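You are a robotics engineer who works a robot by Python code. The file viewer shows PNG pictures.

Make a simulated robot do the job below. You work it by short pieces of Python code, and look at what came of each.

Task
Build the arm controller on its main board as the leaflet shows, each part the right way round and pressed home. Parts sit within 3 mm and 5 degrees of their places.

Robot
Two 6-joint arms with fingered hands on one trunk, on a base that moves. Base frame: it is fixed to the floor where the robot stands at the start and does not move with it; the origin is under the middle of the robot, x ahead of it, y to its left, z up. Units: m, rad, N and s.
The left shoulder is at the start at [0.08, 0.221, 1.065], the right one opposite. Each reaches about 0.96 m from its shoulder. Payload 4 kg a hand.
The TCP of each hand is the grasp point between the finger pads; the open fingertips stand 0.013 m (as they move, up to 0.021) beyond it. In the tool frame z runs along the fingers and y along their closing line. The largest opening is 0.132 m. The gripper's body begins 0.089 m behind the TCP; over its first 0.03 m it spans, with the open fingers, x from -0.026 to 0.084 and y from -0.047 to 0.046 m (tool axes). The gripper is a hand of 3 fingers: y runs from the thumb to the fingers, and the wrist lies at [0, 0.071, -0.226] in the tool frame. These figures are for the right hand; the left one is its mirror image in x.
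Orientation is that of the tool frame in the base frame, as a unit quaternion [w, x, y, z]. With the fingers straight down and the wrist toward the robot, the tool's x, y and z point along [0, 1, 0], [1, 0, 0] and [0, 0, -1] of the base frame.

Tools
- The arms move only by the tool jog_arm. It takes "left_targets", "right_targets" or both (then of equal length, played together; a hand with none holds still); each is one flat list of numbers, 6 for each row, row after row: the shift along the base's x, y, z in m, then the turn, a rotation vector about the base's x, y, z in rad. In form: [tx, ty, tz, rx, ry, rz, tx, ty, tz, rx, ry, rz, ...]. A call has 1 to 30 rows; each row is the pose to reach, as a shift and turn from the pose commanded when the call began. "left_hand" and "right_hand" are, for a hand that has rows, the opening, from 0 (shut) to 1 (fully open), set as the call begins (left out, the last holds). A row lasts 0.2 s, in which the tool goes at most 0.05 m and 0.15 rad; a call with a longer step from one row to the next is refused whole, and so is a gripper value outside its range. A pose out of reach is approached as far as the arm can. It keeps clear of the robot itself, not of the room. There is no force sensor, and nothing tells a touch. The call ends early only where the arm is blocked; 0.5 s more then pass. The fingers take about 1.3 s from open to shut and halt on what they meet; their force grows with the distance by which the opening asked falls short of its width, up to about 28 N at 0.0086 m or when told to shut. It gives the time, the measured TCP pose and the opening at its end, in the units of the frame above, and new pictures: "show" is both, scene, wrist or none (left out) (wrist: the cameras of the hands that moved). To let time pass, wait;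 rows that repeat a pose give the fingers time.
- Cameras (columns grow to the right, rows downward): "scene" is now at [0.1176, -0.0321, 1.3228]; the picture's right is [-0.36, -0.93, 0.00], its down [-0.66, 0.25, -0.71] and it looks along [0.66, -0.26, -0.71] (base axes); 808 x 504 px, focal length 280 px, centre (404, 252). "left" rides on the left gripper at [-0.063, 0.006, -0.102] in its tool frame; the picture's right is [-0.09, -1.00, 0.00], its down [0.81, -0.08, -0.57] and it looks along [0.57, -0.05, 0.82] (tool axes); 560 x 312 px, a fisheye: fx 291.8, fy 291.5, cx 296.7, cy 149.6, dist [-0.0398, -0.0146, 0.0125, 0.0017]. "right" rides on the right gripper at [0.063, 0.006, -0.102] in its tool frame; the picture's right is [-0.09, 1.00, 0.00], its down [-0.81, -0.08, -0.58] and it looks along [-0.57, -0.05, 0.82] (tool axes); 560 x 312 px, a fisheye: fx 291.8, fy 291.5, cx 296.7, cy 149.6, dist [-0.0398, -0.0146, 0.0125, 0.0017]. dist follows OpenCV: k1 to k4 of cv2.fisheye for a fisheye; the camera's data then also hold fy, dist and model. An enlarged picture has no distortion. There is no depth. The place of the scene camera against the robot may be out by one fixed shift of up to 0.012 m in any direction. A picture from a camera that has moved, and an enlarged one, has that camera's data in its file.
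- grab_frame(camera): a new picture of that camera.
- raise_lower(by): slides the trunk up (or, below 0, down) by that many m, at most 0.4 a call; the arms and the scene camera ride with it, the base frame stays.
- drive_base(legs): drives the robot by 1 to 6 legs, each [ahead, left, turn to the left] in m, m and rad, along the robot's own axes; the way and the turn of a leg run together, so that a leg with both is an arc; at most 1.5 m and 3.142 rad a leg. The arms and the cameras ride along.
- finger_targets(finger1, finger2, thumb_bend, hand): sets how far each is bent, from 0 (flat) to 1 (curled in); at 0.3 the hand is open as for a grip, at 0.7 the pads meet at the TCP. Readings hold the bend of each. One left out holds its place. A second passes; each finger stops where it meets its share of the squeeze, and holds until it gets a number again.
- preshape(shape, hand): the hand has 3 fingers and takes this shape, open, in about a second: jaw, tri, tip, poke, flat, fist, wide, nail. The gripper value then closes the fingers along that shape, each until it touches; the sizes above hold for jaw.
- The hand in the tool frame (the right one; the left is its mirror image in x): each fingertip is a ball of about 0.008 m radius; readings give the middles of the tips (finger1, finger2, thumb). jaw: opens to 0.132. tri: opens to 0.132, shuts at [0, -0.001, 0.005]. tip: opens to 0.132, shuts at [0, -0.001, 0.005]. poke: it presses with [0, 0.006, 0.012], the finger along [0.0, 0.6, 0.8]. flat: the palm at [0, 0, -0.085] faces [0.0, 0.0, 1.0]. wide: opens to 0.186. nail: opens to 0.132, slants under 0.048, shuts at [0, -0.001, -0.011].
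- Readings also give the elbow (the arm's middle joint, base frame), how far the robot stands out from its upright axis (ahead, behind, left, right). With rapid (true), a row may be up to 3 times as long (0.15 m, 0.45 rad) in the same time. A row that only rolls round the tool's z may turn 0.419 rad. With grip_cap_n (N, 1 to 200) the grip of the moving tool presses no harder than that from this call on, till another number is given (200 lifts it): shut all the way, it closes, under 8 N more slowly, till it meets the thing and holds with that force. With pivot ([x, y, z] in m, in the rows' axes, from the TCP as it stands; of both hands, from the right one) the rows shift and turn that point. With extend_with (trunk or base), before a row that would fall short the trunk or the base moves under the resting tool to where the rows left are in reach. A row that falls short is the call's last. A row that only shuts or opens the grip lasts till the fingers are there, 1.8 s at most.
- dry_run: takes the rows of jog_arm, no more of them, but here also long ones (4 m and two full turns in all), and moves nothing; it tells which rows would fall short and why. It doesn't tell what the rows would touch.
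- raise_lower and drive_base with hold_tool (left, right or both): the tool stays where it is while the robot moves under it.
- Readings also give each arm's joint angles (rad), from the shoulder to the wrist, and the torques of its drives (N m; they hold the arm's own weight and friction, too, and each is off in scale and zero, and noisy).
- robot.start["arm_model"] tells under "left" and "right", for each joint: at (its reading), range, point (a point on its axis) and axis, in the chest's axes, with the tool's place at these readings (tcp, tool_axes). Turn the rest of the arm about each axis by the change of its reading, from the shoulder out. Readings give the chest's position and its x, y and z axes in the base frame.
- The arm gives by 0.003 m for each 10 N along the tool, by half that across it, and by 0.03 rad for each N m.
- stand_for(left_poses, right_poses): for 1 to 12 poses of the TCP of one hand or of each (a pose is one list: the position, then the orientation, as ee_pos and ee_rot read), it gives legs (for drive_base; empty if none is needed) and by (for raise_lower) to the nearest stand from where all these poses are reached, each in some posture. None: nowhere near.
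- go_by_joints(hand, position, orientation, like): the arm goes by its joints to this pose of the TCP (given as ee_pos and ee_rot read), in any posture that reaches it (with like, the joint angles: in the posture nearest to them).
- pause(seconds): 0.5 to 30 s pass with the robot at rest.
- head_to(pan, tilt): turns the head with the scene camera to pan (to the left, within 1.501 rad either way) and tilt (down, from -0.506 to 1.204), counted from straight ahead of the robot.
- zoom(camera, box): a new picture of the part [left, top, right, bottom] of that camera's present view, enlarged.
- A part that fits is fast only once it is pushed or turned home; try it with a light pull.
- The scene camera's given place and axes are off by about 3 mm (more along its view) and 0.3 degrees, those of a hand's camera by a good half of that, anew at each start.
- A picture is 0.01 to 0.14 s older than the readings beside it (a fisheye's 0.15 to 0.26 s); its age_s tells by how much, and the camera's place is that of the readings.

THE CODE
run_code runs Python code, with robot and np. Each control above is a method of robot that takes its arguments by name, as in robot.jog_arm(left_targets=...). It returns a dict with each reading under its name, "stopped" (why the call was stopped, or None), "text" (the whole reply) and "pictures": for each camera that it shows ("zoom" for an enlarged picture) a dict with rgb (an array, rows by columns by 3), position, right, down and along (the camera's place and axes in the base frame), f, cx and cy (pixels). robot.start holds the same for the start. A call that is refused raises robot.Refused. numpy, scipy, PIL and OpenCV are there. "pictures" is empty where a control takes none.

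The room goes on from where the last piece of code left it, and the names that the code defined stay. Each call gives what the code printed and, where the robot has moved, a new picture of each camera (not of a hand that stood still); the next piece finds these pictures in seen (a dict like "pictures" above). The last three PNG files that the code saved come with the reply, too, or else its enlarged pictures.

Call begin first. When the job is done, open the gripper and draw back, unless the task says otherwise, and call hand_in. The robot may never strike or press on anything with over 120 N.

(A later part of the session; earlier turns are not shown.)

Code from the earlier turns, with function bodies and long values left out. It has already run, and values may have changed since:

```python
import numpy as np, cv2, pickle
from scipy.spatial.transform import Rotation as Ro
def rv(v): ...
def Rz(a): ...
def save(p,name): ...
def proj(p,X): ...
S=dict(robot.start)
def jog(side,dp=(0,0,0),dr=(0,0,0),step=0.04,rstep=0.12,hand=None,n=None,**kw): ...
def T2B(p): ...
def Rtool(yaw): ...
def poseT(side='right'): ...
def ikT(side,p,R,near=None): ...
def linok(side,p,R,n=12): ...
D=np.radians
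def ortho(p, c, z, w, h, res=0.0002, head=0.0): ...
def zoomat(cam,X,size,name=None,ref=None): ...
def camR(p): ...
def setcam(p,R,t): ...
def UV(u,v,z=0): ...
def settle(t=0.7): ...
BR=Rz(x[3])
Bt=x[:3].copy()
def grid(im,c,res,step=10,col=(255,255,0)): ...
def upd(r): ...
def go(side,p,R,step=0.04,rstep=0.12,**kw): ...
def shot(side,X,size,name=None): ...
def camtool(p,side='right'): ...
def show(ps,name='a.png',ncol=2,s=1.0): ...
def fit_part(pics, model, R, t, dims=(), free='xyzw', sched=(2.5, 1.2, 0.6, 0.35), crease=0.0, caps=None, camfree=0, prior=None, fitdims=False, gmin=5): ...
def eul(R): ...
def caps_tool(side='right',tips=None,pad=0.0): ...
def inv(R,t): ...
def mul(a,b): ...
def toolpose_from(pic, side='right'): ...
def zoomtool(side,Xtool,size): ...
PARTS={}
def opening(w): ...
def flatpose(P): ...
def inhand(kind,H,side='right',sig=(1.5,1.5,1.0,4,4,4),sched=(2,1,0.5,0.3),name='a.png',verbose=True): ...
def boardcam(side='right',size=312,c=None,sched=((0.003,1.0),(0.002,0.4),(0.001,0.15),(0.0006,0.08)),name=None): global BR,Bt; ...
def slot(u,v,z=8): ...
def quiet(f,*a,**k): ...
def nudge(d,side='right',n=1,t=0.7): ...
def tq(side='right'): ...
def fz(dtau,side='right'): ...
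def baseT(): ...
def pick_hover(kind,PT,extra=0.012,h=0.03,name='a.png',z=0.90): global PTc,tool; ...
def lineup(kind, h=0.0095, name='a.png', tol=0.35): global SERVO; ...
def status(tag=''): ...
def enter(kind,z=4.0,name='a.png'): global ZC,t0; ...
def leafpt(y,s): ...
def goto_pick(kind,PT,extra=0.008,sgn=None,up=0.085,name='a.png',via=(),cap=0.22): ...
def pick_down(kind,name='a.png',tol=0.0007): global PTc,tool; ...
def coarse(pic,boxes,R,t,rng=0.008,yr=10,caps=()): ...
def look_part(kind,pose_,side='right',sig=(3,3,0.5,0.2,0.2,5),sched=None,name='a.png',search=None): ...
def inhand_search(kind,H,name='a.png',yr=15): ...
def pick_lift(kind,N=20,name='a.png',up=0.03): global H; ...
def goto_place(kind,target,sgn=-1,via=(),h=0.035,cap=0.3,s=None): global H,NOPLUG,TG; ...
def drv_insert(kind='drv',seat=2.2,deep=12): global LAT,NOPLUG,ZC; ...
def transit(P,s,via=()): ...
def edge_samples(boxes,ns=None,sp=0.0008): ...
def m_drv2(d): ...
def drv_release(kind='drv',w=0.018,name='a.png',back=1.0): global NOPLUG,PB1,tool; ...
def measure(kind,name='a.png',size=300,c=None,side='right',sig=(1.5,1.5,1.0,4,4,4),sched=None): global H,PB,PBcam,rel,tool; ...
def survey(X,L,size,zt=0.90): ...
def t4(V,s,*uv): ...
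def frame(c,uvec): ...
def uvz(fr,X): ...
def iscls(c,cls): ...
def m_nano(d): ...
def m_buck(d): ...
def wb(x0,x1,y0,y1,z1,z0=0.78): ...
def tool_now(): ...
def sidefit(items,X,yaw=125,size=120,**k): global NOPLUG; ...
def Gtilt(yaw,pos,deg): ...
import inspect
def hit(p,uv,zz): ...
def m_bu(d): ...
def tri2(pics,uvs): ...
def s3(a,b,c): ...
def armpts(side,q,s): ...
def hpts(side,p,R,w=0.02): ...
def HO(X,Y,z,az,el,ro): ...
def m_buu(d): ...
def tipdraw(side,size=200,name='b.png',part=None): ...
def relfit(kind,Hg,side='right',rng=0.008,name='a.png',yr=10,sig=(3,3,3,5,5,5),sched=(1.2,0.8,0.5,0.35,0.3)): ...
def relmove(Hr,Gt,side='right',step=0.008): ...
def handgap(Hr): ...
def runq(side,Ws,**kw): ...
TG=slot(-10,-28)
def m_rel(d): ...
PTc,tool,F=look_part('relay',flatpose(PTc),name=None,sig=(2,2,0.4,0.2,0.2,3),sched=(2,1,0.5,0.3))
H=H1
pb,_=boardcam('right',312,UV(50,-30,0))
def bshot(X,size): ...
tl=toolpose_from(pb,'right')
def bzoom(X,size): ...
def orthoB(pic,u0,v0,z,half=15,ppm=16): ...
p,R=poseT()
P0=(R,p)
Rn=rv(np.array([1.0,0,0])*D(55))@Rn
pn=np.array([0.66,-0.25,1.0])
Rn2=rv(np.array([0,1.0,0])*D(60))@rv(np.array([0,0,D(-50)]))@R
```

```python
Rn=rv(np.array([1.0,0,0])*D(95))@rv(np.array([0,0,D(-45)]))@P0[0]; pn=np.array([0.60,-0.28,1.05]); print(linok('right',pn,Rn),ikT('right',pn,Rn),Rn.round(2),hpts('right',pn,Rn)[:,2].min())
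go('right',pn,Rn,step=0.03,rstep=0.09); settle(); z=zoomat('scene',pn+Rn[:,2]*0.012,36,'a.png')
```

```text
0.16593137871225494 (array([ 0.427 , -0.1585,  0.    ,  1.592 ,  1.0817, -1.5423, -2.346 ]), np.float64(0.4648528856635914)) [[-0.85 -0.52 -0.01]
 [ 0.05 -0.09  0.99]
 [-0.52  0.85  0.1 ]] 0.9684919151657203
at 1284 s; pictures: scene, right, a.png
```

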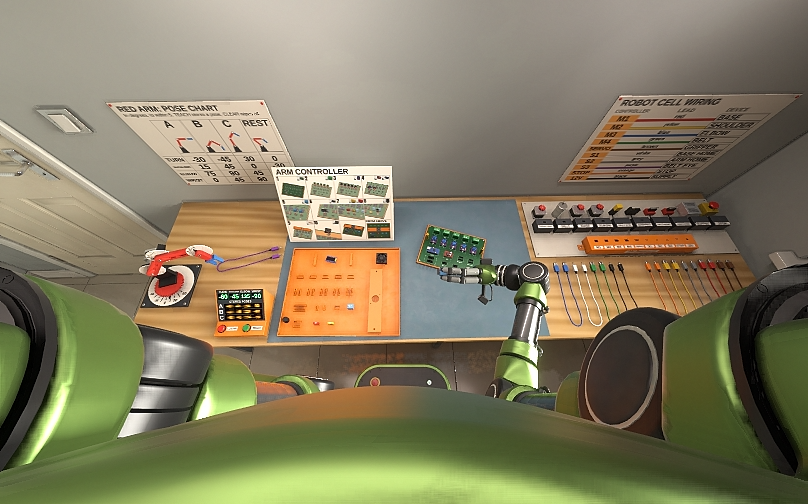

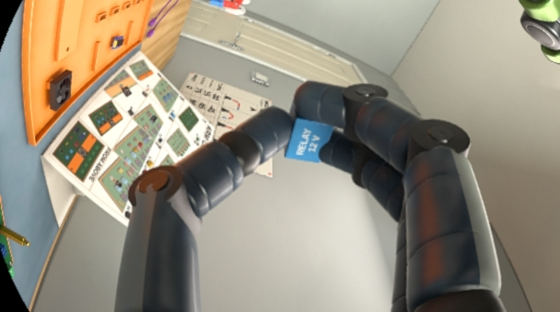

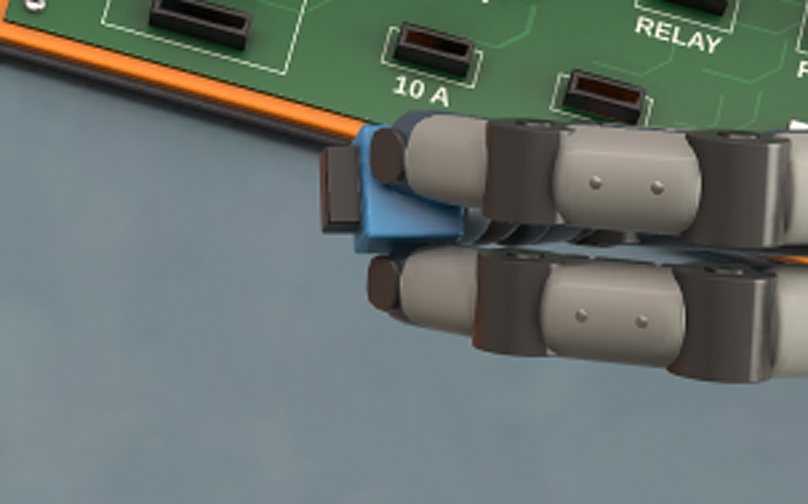

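```python
print(S['right_fingertips'],S['right_bend'])
Hn,F=relfit('relay',(Rz(D(15))@H[0],H[1]),rng=0.006,yr=20,sig=(3,3,2,10,10,10),sched=(2,1.2,0.8,0.5,0.3))
raw=zoomtool('right',H[1]+H[0][:,2]*0.008,130); save(raw['rgb'].astype(np.uint8),'b.png')
```

```text
[[0.0124, 0.0079, 0.0038], [-0.0117, 0.0126, 0.0044], [0.0001, -0.0089, 0.0032]] [0.71, 0.67, 0.69]
part in tool [-1.04 -5.67 14.25] rot [ 0.5  0.6 19.9] [(72, 19, 0.025)] sd [1.48 1.54 1.71 5.76 2.46 1.18] | tool-grasp [-4.84 -3.04 -0.73]
at 1284 s; pictures: a.png, b.png
```

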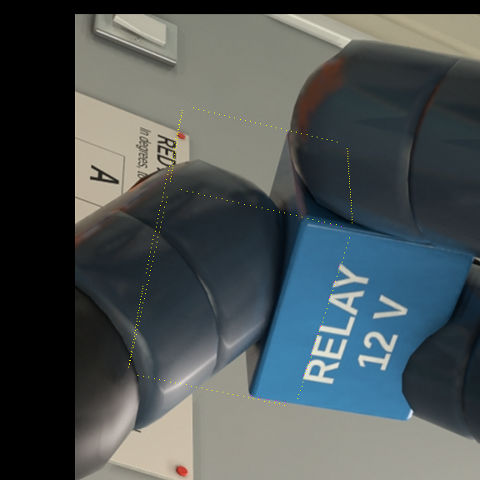

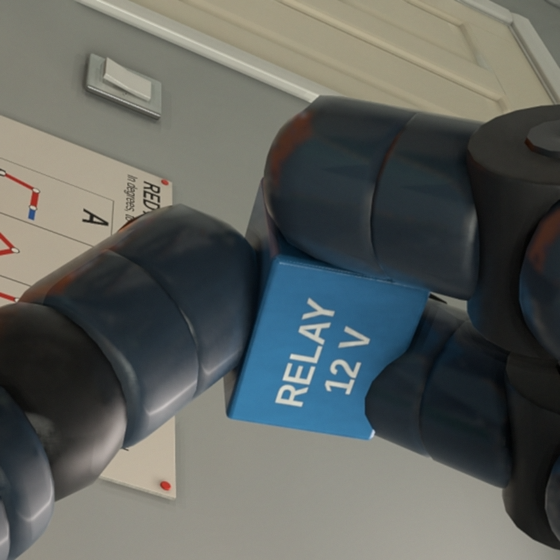

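```python
from scipy.optimize import least_squares
pic=camtool(raw); uv=np.array([(276,255),(432,288),(374,439),(227,416)],float)
Pp=np.array([[8,-10,16],[-8,-10,16],[-8,10,16],[8,10,16]])*1e-3
def pnp(pic,Pp,uv,H0,w=0.3):
    f=lambda x:np.r_[(proj(pic,Pp@(rv(x[:3])@H0[0]).T+H0[1]+x[3:]*1e-2)-uv).ravel(),w*x[:2]*57]
    r=least_squares(f,np.zeros(6)); return (rv(r.x[:3])@H0[0],H0[1]+r.x[3:]*1e-2),r.fun.round(1),np.degrees(r.x[:3]).round(1)
Hn,e,rr=pnp(pic,Pp,uv,H); print(Hn[1]*1e3,e,rr)
print(((np.array(S['right_fingertips'])-Hn[1])@Hn[0]*1e3).round(1))
Hn,F=relfit('relay',Hn,rng=0,sig=(3,3,2,10,10,10),sched=(1.2,0.8,0.5,0.3)); print(((np.array(S['right_fingertips'])-Hn[1])@Hn[0]*1e3).round(1))
```

```text
[-5.4537  4.5906 16.5122] [-0.8  0.7  0.9 -1.  -1.3  1.   1.2 -0.8  0.7  0.6] [ 2.5  2.1 15.3]
[[  3.6 -18.2  12.1]
 [ -9.    2.9  12.7]
 [ 15.3  -1.   12.5]]
part in tool [-5.92  4.29 16.18] rot [ 4.2  0.  19.2] [(57, 36, 0.011)] sd [1.23 0.67 1.51 2.92 0.97 1.65] | tool-grasp [ 7.15 -3.99  0.75]
[[  3.5 -18.3  12.4]
 [ -8.9   2.9  12.4]
 [ 15.3  -1.2  11.9]]
at 1284 s; pictures: a.png
```

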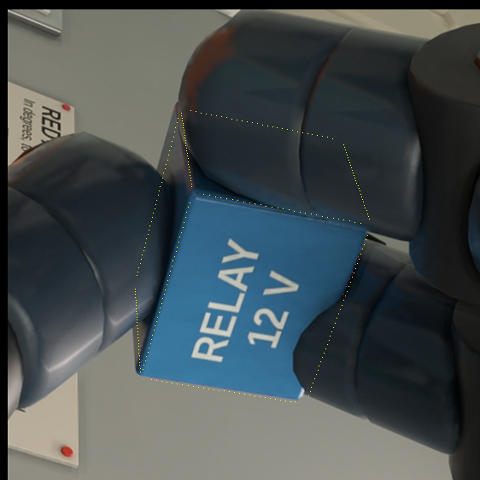

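```python
H=Hn; Rv=Rtool(D(150)); pv=np.array([0.60,-0.28,0.93]); print(linok('right',pv,Rv))
p0,R0=poseT(); w=Ro.from_matrix(Rv@R0.T).as_rotvec()
print([hpts('right',p0+(pv-p0)*t,rv(w*t)@R0)[:,2].min().round(3) for t in np.linspace(0,1,6)])
go('right',pv,Rv,step=0.03,rstep=0.09); go('right',[0.60,-0.28,0.83],Rv,step=0.02); settle()
print(S['right_fingertips'],S['right_bend']); Hn,F=relfit('relay',H,rng=0,sig=(3,3,2,10,10,10),sched=(2,1.2,0.8,0.5,0.3)); print(((np.array(S['right_fingertips'])-Hn[1])@Hn[0]*1e3).round(1))
```

```text
0.48463624357944846
[np.float64(0.97), np.float64(0.972), np.float64(0.971), np.float64(0.951), np.float64(0.926), np.float64(0.9)]
[[0.0111, 0.0087, 0.0043], [-0.0117, 0.0126, 0.0044], [0.0001, -0.0089, 0.0032]] [0.7, 0.67, 0.69]
part in tool [-4.97  3.33 15.21] rot [ 6.7 -2.2 20.8] [(86, 64, 0.026)] sd [0.58 0.17 0.65 0.59 0.94 0.46] | tool-grasp [ 6.5  -2.59 -0.22]
[[  1.9 -16.3  11.7]
 [ -9.8   3.6  11.8]
 [ 14.4   0.3  10.5]]
at 1291 s; pictures: scene, right, a.png
```

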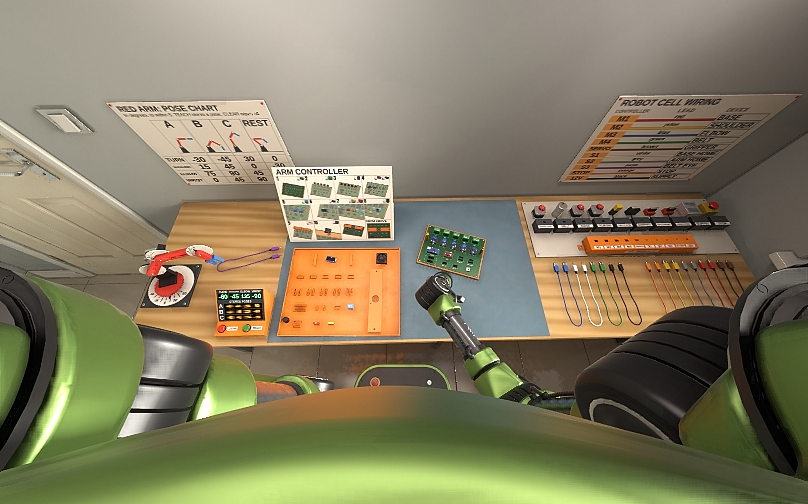

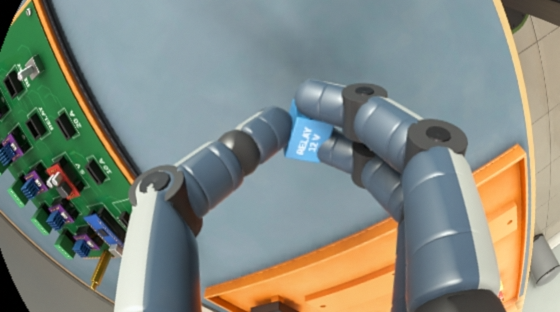

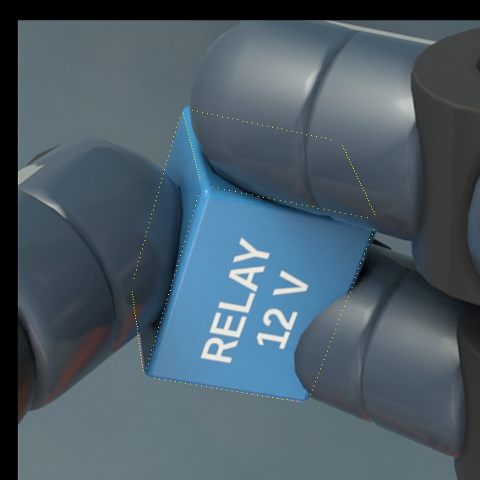

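```python
H=Hn; p,R=poseT(); Pn=mul((R,p),H); tgt=(Rz(np.radians(eul(Pn[0])[0])),np.array([Pn[1][0],Pn[1][1],0.7945])); print(eul(Pn[0]),Pn[1])
Tt=mul(tgt,inv(*H)); go('right',Tt[1],Tt[0],step=0.008,rstep=0.05); settle(); t0=tq()
def rep():
    global H
    H,F=quiet(relfit,'relay',H,rng=0,sig=(2,2,2,6,6,6),name='a.png'); p,R=poseT(); Pn=mul((R,p),H); print('part',Pn[1],eul(Pn[0]).round(1),'H',(H[1]*1e3).round(1),F['stat'],'tcp z %.4f'%p[2],'F',fz(tq()-t0),np.array(S['right_fingertips'])[:,1:].ravel()*1e3); return Pn
rep()
for k in range(4):
    jog('right',[0,0,-0.002]); settle(0.6); Pn=rep()
    if fz(tq()-t0)[2]>1.8: break
```

```text
[-50.7363  -6.1953   2.871 ] [ 0.5996 -0.2745  0.8142]
part [ 0.5988 -0.2747  0.7949] [-50.6  -0.1  -0.1] H [-4.8  3.3 15.1] [(89, 71, 0.022)] tcp z 0.8095 F [0. 0. 0.] [ 8.7  5.  12.6  4.4 -8.9  3.2]
part [ 0.6003 -0.2755  0.7941] [-50.5   0.1   1.3] H [-5.2  3.2 14.8] [(90, 72, 0.044)] tcp z 0.8085 F [-0.4 -0.3  0.3] [ 8.7  5.  12.6  4.4 -8.9  3.2]
part [ 0.5999 -0.2748  0.7901] [-50.5   0.1   1.5] H [-5.2  3.2 14.8] [(90, 72, 0.045)] tcp z 0.8045 F [-0.3 -0.6  0.6] [ 8.7  5.  12.6  4.4 -8.9  3.2]
part [ 0.6004 -0.2754  0.7886] [-50.6   0.    1.6] H [-5.3  3.2 14.9] [(90, 69, 0.042)] tcp z 0.8031 F [-0.7  0.6  0.5] [ 8.7  5.  12.6  4.4 -8.9  3.2]
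part [ 0.6006 -0.2755  0.7867] [-50.4  -0.3   2.3] H [-5.4  3.  14.7] [(93, 70, 0.045)] tcp z 0.8010 F [ 0.7 -0.9  0.1] [ 8.4  4.  13.   4.  -8.9  3.2]
at 1297 s; pictures: scene, right, a.png
```

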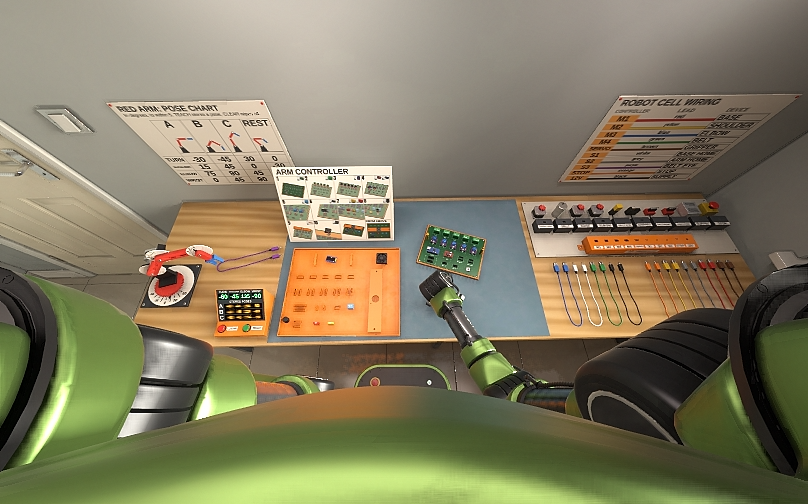

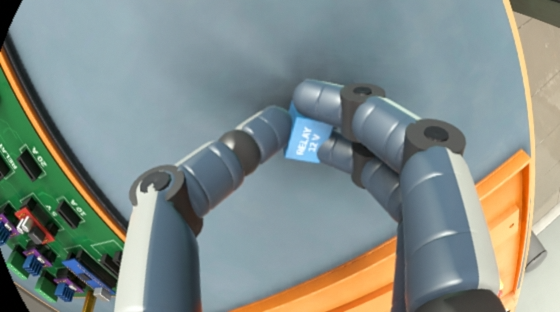

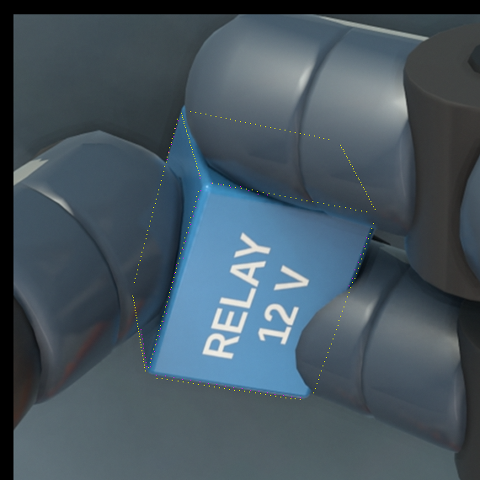

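```python
jog('right',[0,0,-0.0012]); settle(0.6); Pn=rep(); z=zoomat('scene',Pn[1]+[0,0,0.005],30,'b.png')
```

```text
part [ 0.6005 -0.2756  0.7866] [-50.2  -0.2   2.5] H [-5.4  3.1 14.7] [(93, 70, 0.047)] tcp z 0.8009 F [-1.  -0.   4.4] [ 8.4  4.  13.   4.  -8.9  3.2]
at 1298 s; pictures: scene, a.png, b.png
```

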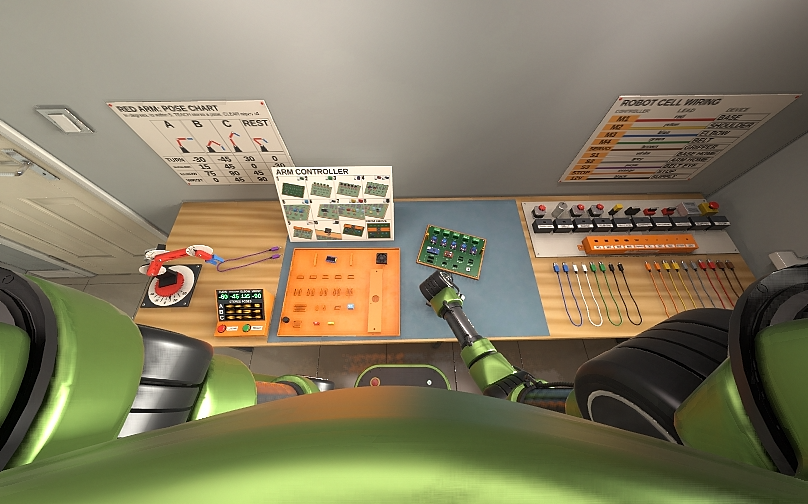

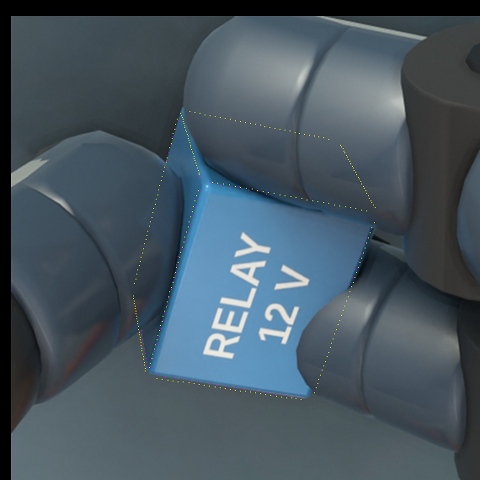

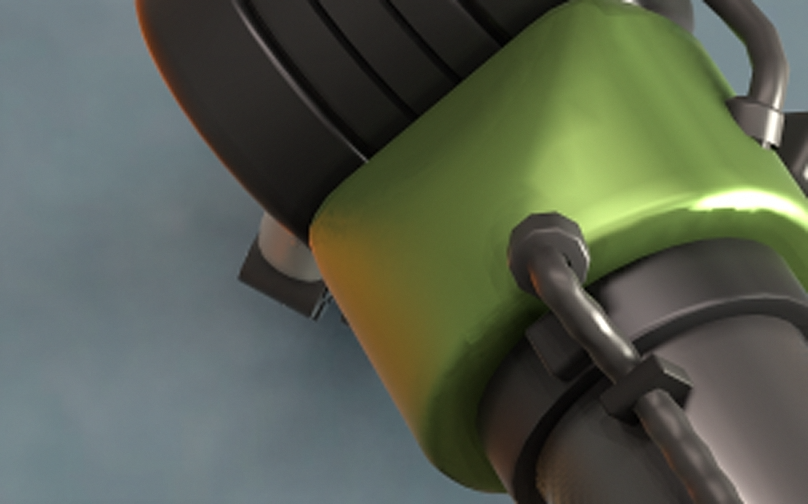

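```python
jog('right',[0,0,0.0006]); settle(0.5)
for b in (0.66,0.645,0.63,0.615,0.60):
    upd(robot.finger_targets(hand='right',finger2=b)); Pn=rep()
raw=zoomtool('right',H[1]+H[0][:,2]*0.008,130); save(raw['rgb'].astype(np.uint8),'b.png')
```

```text
part [ 0.6017 -0.2742  0.7875] [-43.6  -0.8   3.2] H [-5.8  1.9 13.9] [(92, 17, 0.101)] tcp z 0.8011 F [-2.1  1.   2.9] [ 7.9  4.2 17.8  6.2 -5.1  2.2]
part [ 0.6026 -0.2749  0.7876] [-43.9  -0.3   5.6] H [-5.8  1.  13.3] [(60, 18, 0.049)] tcp z 0.8008 F [-3.4  0.6  4.7] [ 7.9  4.2 18.1  4.4 -5.1  2.2]
part [ 0.6034 -0.2754  0.7876] [-43.9  -1.    5.9] H [-5.8  0.3 13.2] [(89, 14, 0.076)] tcp z 0.8007 F [-1.4 -0.5  2.2] [ 8.3  3.5 19.2  4.4 -4.2  1.4]
part [ 0.6036 -0.2743  0.7885] [-42.4  -1.7   7. ] H [-6.6  0.6 12.2] [(66, 16, 0.028)] tcp z 0.8007 F [ 0.1  0.7 -0.1] [ 7.1  4.7 23.1  6.6 -2.1  0.9]
part [ 0.6039 -0.274   0.788 ] [-42.5  -4.    8.6] H [-7.3  0.5 12.7] [(87, 19, 0.021)] tcp z 0.8007 F [-0.4  0.2  0.3] [ 7.1  4.7 22.2  6.9 -3.   0.8]
at 1304 s; pictures: scene, right, a.png, b.png
```

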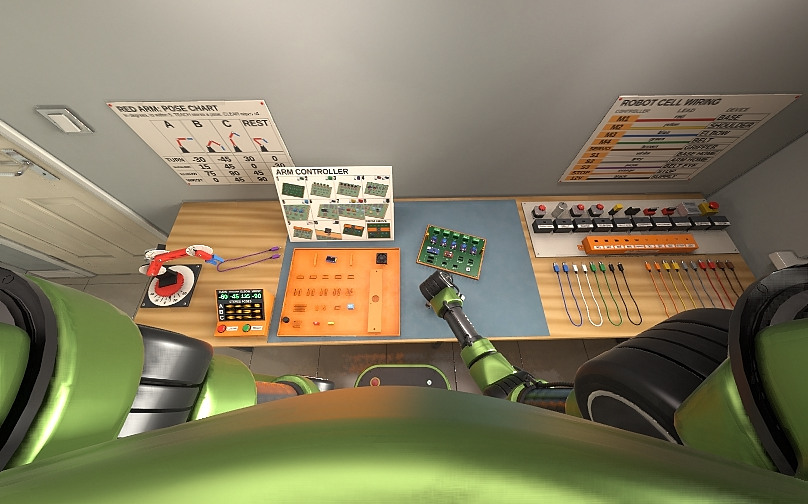

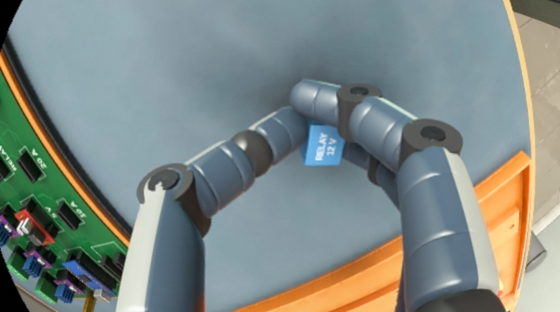

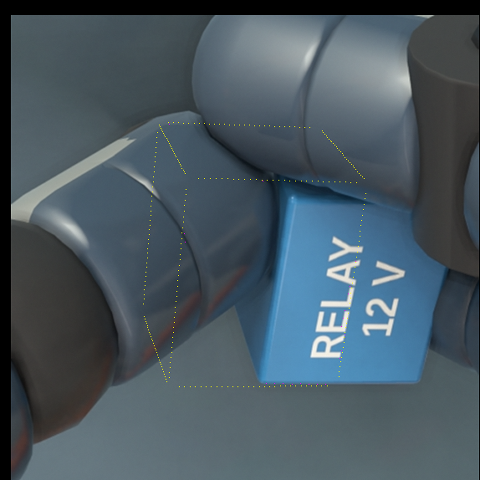

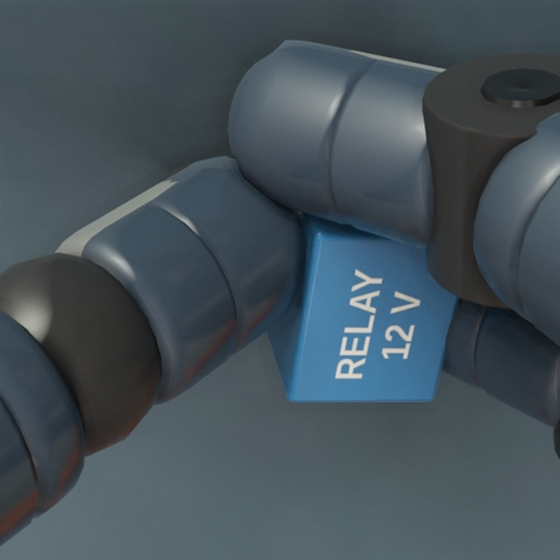

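```python
pic=camtool(raw); uv=np.array([(316,229),(437,403),(289,403)],float)
Pp3=np.array([[8,-10,16],[-8,10,16],[8,10,16]])*1e-3
for a in (0,15,30):
    Hn,e,rr=pnp(pic,Pp3,uv,(rv([D(a),0,0])@H[0],H[1]),w=0.05); p,R=poseT(); Pn=mul((R,p),Hn); print(Hn[1]*1e3,e,rr,Pn[1],eul(Pn[0]))
    Hn,F=relfit('relay',Hn,rng=0,sig=(3,3,3,15,15,15),sched=(1.5,1.0,0.6,0.4),name='abc'[a//15]+'.png'); Pn=mul((R,p),Hn); print(Pn[1],eul(Pn[0]),((np.array(S['right_fingertips'])-Hn[1])@Hn[0]*1e3).round(1))
```

```text
[-7.7383  9.6108 14.206 ] [-0.  -0.  -0.   0.   0.   0.  -0.1  0.3] [-2.9  6.6  0.7] [ 0.5961 -0.269   0.7876] [-41.984   -2.6016   1.4795]
part in tool [-9.08  9.4  15.72] rot [ 9.5 -2.8 11.9] [(81, 73, 0.029)] sd [0.65 0.15 0.65 0.59 0.92 0.45] | tool-grasp [13.47 -5.94 -0.82]
[ 0.5968 -0.2679  0.7861] [-41.8479  -2.5928   1.5486] [[  8.5 -19.7  11.1]
 [-11.5   0.7  10.8]
 [ 16.   -4.5  12.9]]
[-7.7364  9.6008 14.2014] [ 0.  -0.  -0.  -0.   0.   0.  -0.9  0.3] [-17.8   6.5   1.5] [ 0.5961 -0.269   0.7876] [-41.9884  -2.6349   1.4921]
part in tool [-8.92  9.41 15.54] rot [ 9.4 -2.7 11.8] [(81, 73, 0.03)] sd [0.64 0.15 0.65 0.6  0.93 0.43] | tool-grasp [13.39 -5.85 -1.  ]
[ 0.5967 -0.268   0.7863] [-41.7373  -2.5133   1.407 ] [[  8.4 -19.6  10.9]
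 [-11.6   0.9  10.6]
 [ 16.   -4.4  12.7]]
[-7.7336  9.591  14.196 ] [ 0.  -0.  -0.  -0.   0.   0.1 -1.6  0.3] [-32.8   6.3   2.4] [ 0.5961 -0.269   0.7876] [-41.9928  -2.6681   1.5038]
part in tool [-9.02  9.42 15.65] rot [ 9.4 -2.8 11.9] [(81, 73, 0.026)] sd [0.65 0.15 0.65 0.6  0.92 0.44] | tool-grasp [13.44 -5.9  -0.88]
[ 0.5967 -0.2679  0.7862] [-41.817   -2.5009   1.4813] [[  8.4 -19.7  11.1]
 [-11.6   0.8  10.7]
 [ 16.   -4.5  12.8]]
at 1304 s; pictures: a.png, b.png, c.png
```

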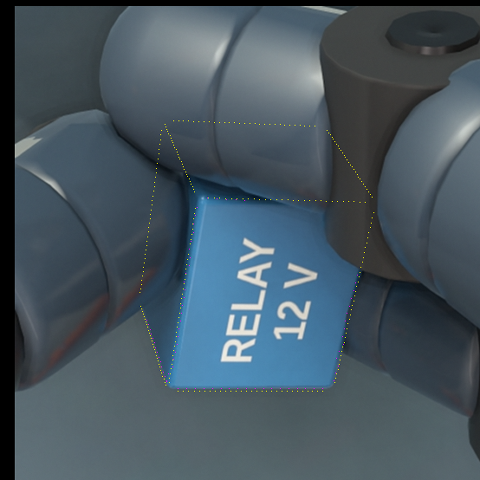

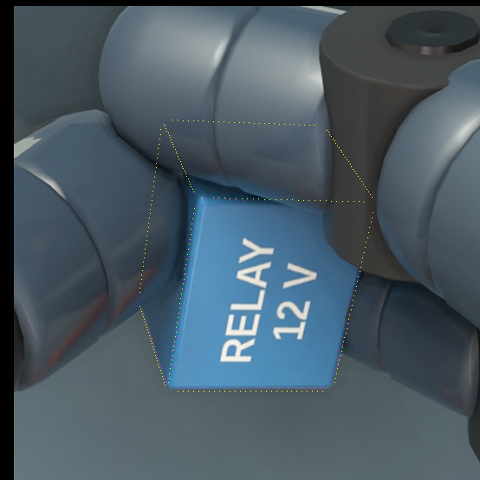

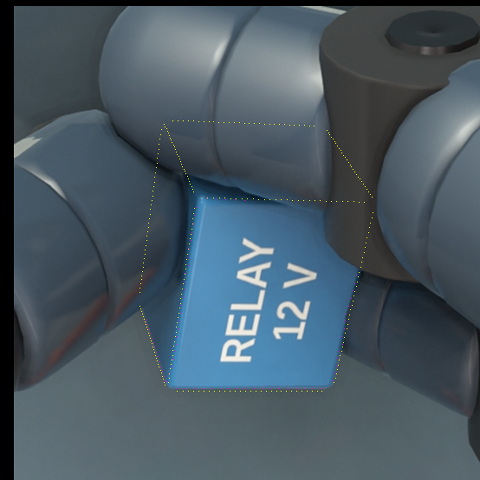

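```python
H=Hn; print(S['right_bend'])
upd(robot.finger_targets(hand='right',finger2=0.585,thumb_bend=0.72)); Pn=rep(); print(S['right_bend'])
upd(robot.finger_targets(hand='right',finger2=0.565,thumb_bend=0.69)); Pn=rep(); print(S['right_bend'])
raw=zoomtool('right',H[1]+H[0][:,2]*0.008,130); save(raw['rgb'].astype(np.uint8),'b.png')
```

```text
[0.71, 0.61, 0.74]
part [ 0.5962 -0.2695  0.7868] [-40.9  -2.1   0.9] H [-8.7  9.1 14.5] [(111, 91, 0.045)] tcp z 0.8002 F [-0.7 -0.3  0.7] [ 7.1  4.7 28.4  7.  -6.8  3.1]
[0.71, 0.58, 0.72]
part [ 0.5954 -0.2707  0.7881] [-39.8  -0.4  -2. ] H [-7.3  9.4 13.3] [(112, 95, 0.026)] tcp z 0.8002 F [-2.   0.2  3.3] [ 7.1  4.7 31.3  5.1 -9.7  3.2]
[0.71, 0.56, 0.69]
at 1306 s; pictures: scene, right, a.png, b.png
```

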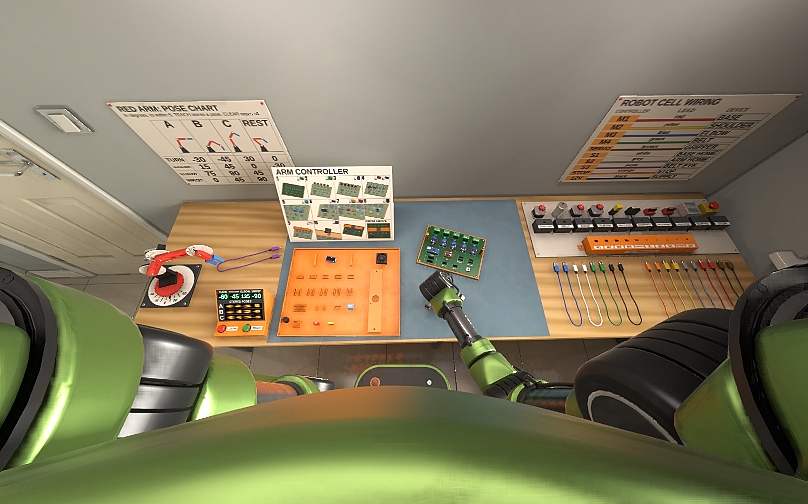

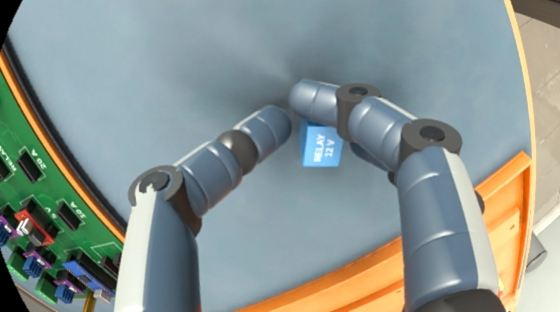

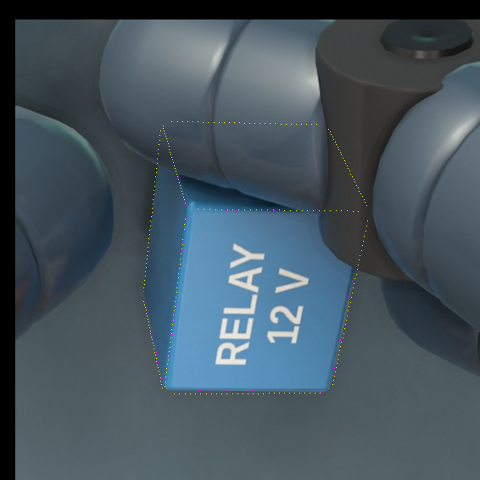

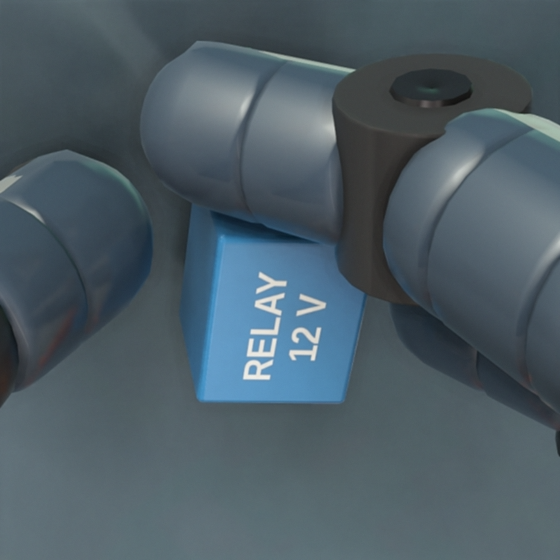

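```python
p,R=poseT(); jog('right',T2B(R[:,0]*0.003+[0,0,0.001]),n=2); jog('right',[0,0,0.032],n=4); jog('right',hand=opening(0.03),grip_cap_n=200); settle()
PTr=(Rz(D(-40)),np.array([0.5955,-0.2705,0.7875]))
F=pick_hover('relay',PTr,extra=0.012,z=0.84)
```

```text
part T [ 0.5956 -0.2711  0.7878] [-40.9   0.   -0. ] [(136, 125, 0.067)] | tool-grasp mm [-0.71 -1.95 29.2 ] deg [0.9 0.1 0.1]
at 1313 s; pictures: scene, right, a.png
```

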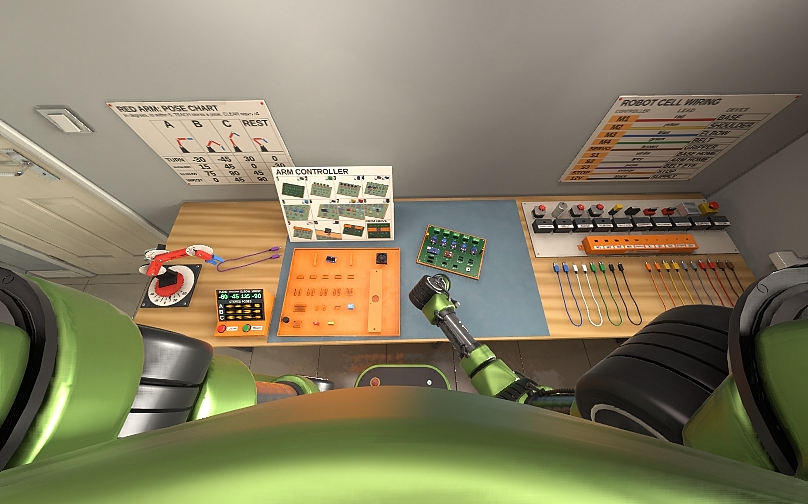

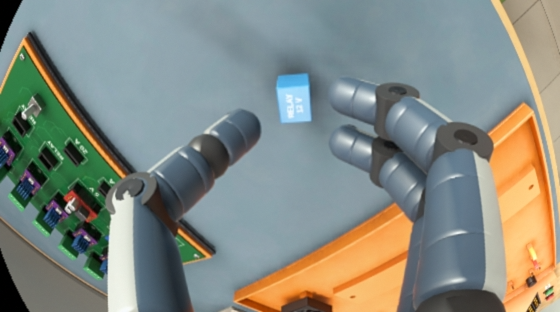

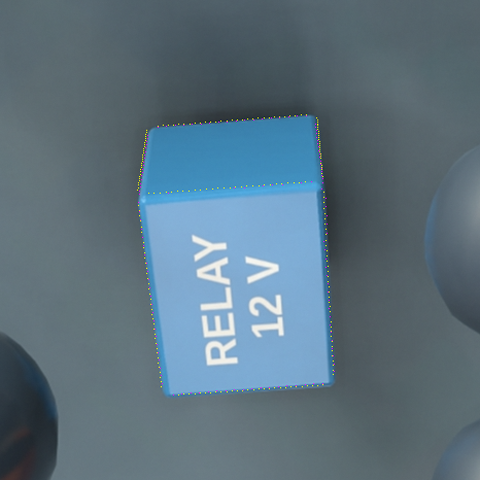

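```python
PARTS['relay']['G']=(PARTS['term']['G'][0],np.array([0.0,0,0.0145]))
F=pick_down('relay',tol=0.0005,name=None); H=mul(inv(*tool),flatpose(PTc)); print(H[1]*1e3)
def gripw(w,N=200,side='right'):
    jog(side,hand=opening(w),grip_cap_n=N); settle(0.8); print('asked %.1f reads %.1f'%(w*1e3,S[side+'_grip_width']*1e3),(np.array(S[side+'_fingertips'])*1e3).round(1).tolist())
gripw(0.019); gripw(0.0095); H,F=inhand('relay',H)
```

```text
part T [ 0.5965 -0.2697  0.7878] [-40.8   0.   -0. ] [(136, 128, 0.084)] | tool-grasp mm [-0.11  0.06 17.51] deg [-0.1 -0.1 -0.2]
part T [ 0.5958 -0.2689  0.7877] [-41.4   0.   -0.1] [(136, 110, 0.06)] | tool-grasp mm [ 0.07 -0.17  1.07] deg [ 0.4 -0.2 -0.2]
part T [ 0.5952 -0.2708  0.7875] [-40.7   0.   -0. ] [(136, 124, 0.109)] | tool-grasp mm [-0.33  0.76 -2.  ] deg [-0.3 -0.1 -0.3]
[ 0.6878 -0.3144 12.507 ]
asked 19.0 reads 20.3 [[12.7, 18.1, 5.0], [-12.4, 18.3, 5.2], [-0.2, -19.5, 3.9]]
asked 9.5 reads 13.2 [[12.7, 13.4, 6.1], [-11.8, 14.3, 4.9], [0.2, -13.8, 2.9]]
in hand mm [ 1.18 -0.08 11.1 ] rot(tool axes) [ 3.32 -0.06 -2.21] sd [0.17 0.14 0.27 0.54 0.43 0.34] [(126, 108, 0.025)]
at 1321 s; pictures: scene, right, a.png
```

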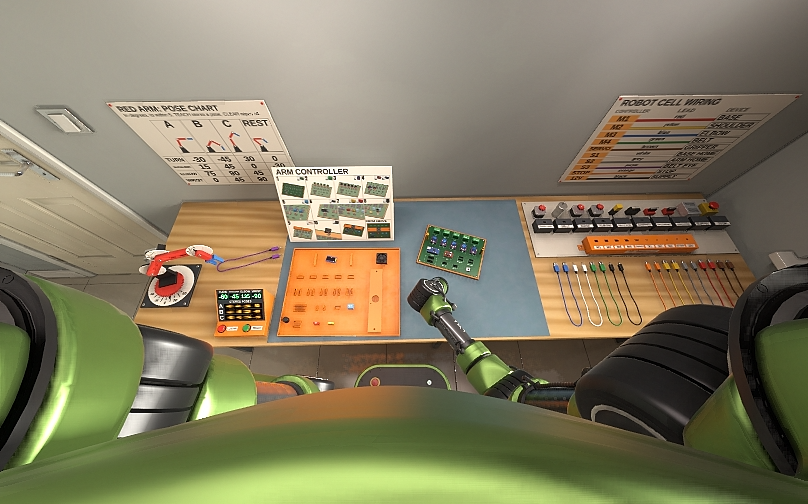

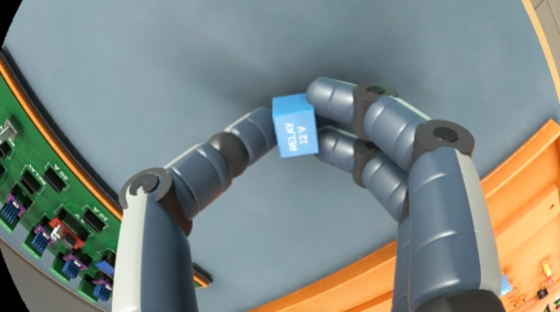

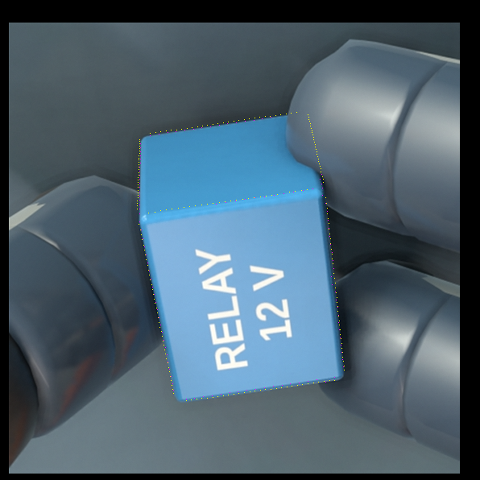

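```python
gripw(0.024)
def servo_pick(kind,tol=(0.0005,0.0005,0.0008),n=5,name=None):
    global PTc,tool,H
    P=PARTS[kind]
    for it in range(n):
        PTc,tool,F=quiet(look_part,kind,flatpose(PTc),name=name,sig=(2,2,1.5,0.2,0.2,3),sched=(2,1,0.5,0.3))
        G=mul(flatpose(PTc),P['G']); e=tool[0].T@(G[1]-tool[1]); print('  servo err',(e*1e3).round(2),F['stat'])
        if (np.abs(e)<tol).all() or it==n-1: break
        jog('right',T2B((G[1]-tool[1])*0.9),n=2); settle()
    H=mul(inv(*tool),flatpose(PTc))
PTc=mul(poseT()[::-1],H); PTc=(PTc[0],PTc[1]); servo_pick('relay')
gripw(0.0095); H,F=inhand('relay',H)
```

```text
asked 24.0 reads 25.0 [[11.9, 20.2, 5.3], [-12.4, 21.1, 5.1], [-0.1, -21.2, 5.0]]
  servo err [ 1.51 -0.97 -2.86] [(136, 89, 0.041)]
  servo err [-0.18  1.05 -0.28] [(136, 126, 0.049)]
  servo err [0.04 0.48 0.27] [(136, 126, 0.046)]
asked 9.5 reads 14.3 [[12.2, 12.8, 5.5], [-12.8, 14.9, 4.7], [-0.1, -14.4, 2.2]]
in hand mm [-0.18 -0.12 13.74] rot(tool axes) [ 2.15  2.57 -1.71] sd [0.19 0.14 0.28 0.56 0.44 0.36] [(121, 105, 0.03)]
at 1328 s; pictures: scene, a.png
```

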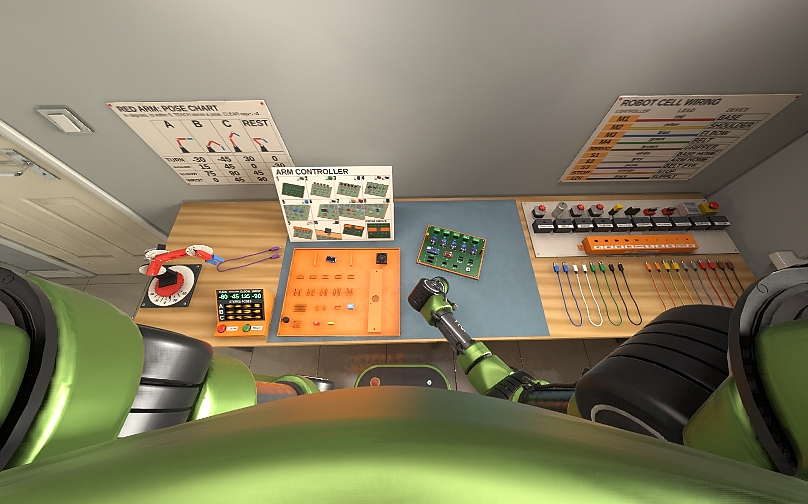

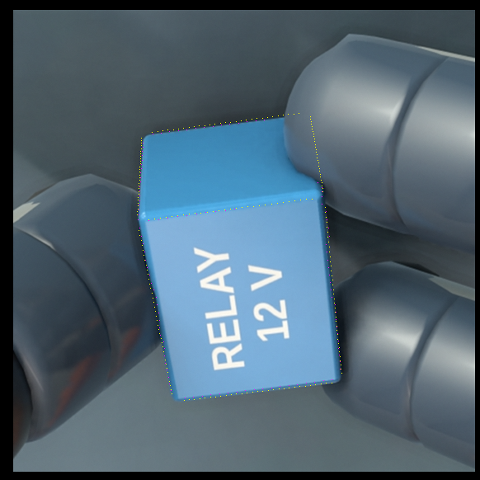

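```python
jog('right',[0,0,0.006],n=3); settle(1); H,F=inhand('relay',H,name=None); settle(5); H,F=inhand('relay',H,name=None); print(S['right_fingertips'])
jog('right',[0,0,0.03],n=3)
goto_place('relay',slot(40,-28),sgn=-1,s=np.r_[baseT()[:2],S['chest position'][2]])
lineup('relay',h=0.010,name=None); enter('relay',z=5.0,name='a.png')
```

```text
in hand mm [-0.09 -0.11 13.53] rot(tool axes) [ 2.23  2.59 -1.59] sd [0.18 0.14 0.27 0.54 0.44 0.34] [(121, 108, 0.021)]
in hand mm [-0.02 -0.42 13.57] rot(tool axes) [ 1.11  2.8  -1.49] sd [0.18 0.14 0.27 0.55 0.42 0.34] [(122, 108, 0.026)]
[[0.0122, 0.0128, 0.0055], [-0.0129, 0.0135, 0.0059], [-0.0001, -0.0144, 0.0022]]
stand [ 0.1994 -0.1594  1.5485] 0.30
path arm 0 0.005
clearance [(np.float64(16.4), 'drv40', 6), (np.float64(8.2), 'drv40', 7), (np.float64(5.0), 'drv40', 7)]
board: n 633 inl 573 res 0.020 shift mm [ 0.4  0.3 -1. ] rot [ 0.01  0.04 -0.11]
in hand [ 0.39 -0.45 11.92] [-2.   0.  -0.2] sd [0.22 0.16 0.35 0.66 0.35 0.48] [(114, 84, 0.026)] >> seat [-1.83 -0.16 35.29] ypr [1.34 1.73 0.28]
  at [ 0.52  0.22 11.91] ypr [ 0.39 -0.4   0.12]
  at [-0.47  0.03  9.58] ypr [-0.53  0.53  0.26]
aim centre [-0.16  0.01  9.86]
enter seat [-0.23  1.07  8.02] ypr [-1.   0.3  1.3] tool [-28.6 -39.   27.2] H [-0.2  0.  11.2] F [ 1.3 -2.8  3. ]
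at 1348 s; pictures: scene, right, a.png
```

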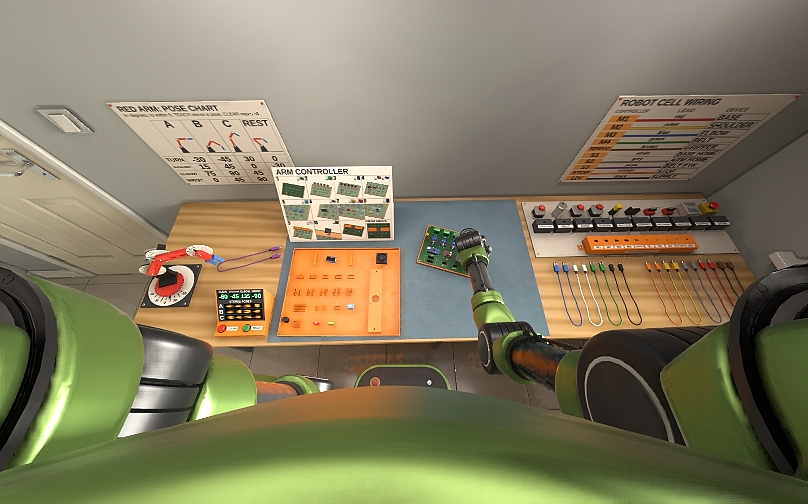

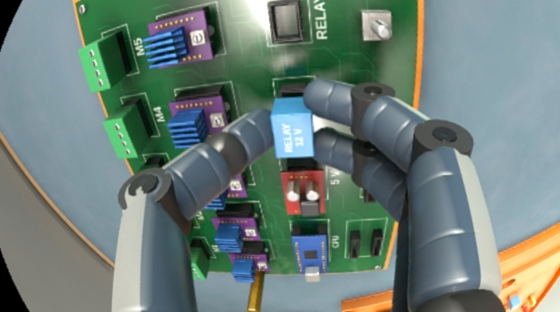

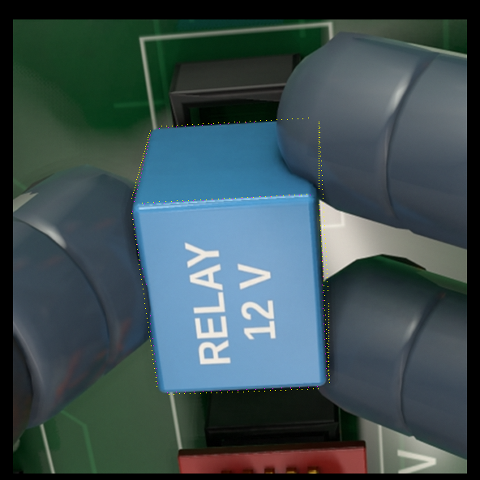

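```python
pic=FM['pics'][0]; ray=H[1]+H[0][:,2]*0.008-pic['position']; ray/=ray[2]; caps=caps_tool('right',pad=0.0005)
for k in (0,1,2,3,4):
  for cr in (0,0.7):
    h=(H[0],H[1]+ray*k*1e-3); F=fit_part([pic],m_rel,h[0],h[1],dims=[20,16,16],free='xyzabw',sched=(0.6,0.4,0.3,0.2),caps=[caps],prior=(h[0],h[1],np.array([1.5,1.5,1.0,4,4,4])),crease=cr)
    r=mul(inv(*TG),mul(tool,(F['R'],F['t']))); print(k,cr,(F['t']*1e3).round(2),F['stat'],'seat',(r[1]*1e3).round(2),eul(r[0]).round(1))
save(cv2.resize(pic['rgb'].astype(np.uint8),None,fx=1.6,fy=1.6,interpolation=cv2.INTER_CUBIC),'a.png')
z=zoomat('scene',BR@TG[1]+Bt,24,'b.png'); print(S['right_fingertips'])
```

```text
0 0 [-0.1  -0.3  11.46] [(94, 83, 0.049)] seat [0.1  1.02 7.79] [-2.  -0.7 -0.5]
0 0.7 [ 0.12  0.07 10.79] [(114, 85, 0.027)] seat [-0.29  0.8   8.45] [-1.  -0.1  1.3]
1 0 [-0.3  -0.31 11.87] [(95, 86, 0.048)] seat [0.13 1.21 7.38] [-1.8 -0.6 -1.1]
1 0.7 [-0.13 -0.06 11.15] [(114, 89, 0.04)] seat [-0.15  1.05  8.09] [-1.2 -0.3  1.4]
2 0 [-1.25 -0.4  12.83] [(94, 75, 0.024)] seat [0.25 2.16 6.43] [-1.  -0.3  0.5]
2 0.7 [-1.71 -0.44 12.83] [(113, 93, 0.032)] seat [0.3  2.62 6.42] [-0.9 -0.5  3.4]
3 0 [-1.87 -0.46 13.48] [(92, 74, 0.04)] seat [0.34 2.78 5.78] [-0.5 -0.2  1.4]
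3 0.7 [-2.16 -0.45 13.37] [(110, 92, 0.033)] seat [0.33 3.07 5.89] [-0.5 -0.3  3.8]
4 0 [-2.45 -0.55 14.25] [(91, 71, 0.047)] seat [0.46 3.35 5.01] [ 0.1 -0.1  1.6]
4 0.7 [-2.37 -0.46 14.31] [(110, 91, 0.032)] seat [0.37 3.27 4.95] [-0.2  0.1  3. ]
[[0.0121, 0.0115, 0.0039], [-0.012, 0.0132, 0.0039], [0.0005, -0.014, 0.0034]]
at 1348 s; pictures: a.png, b.png
```

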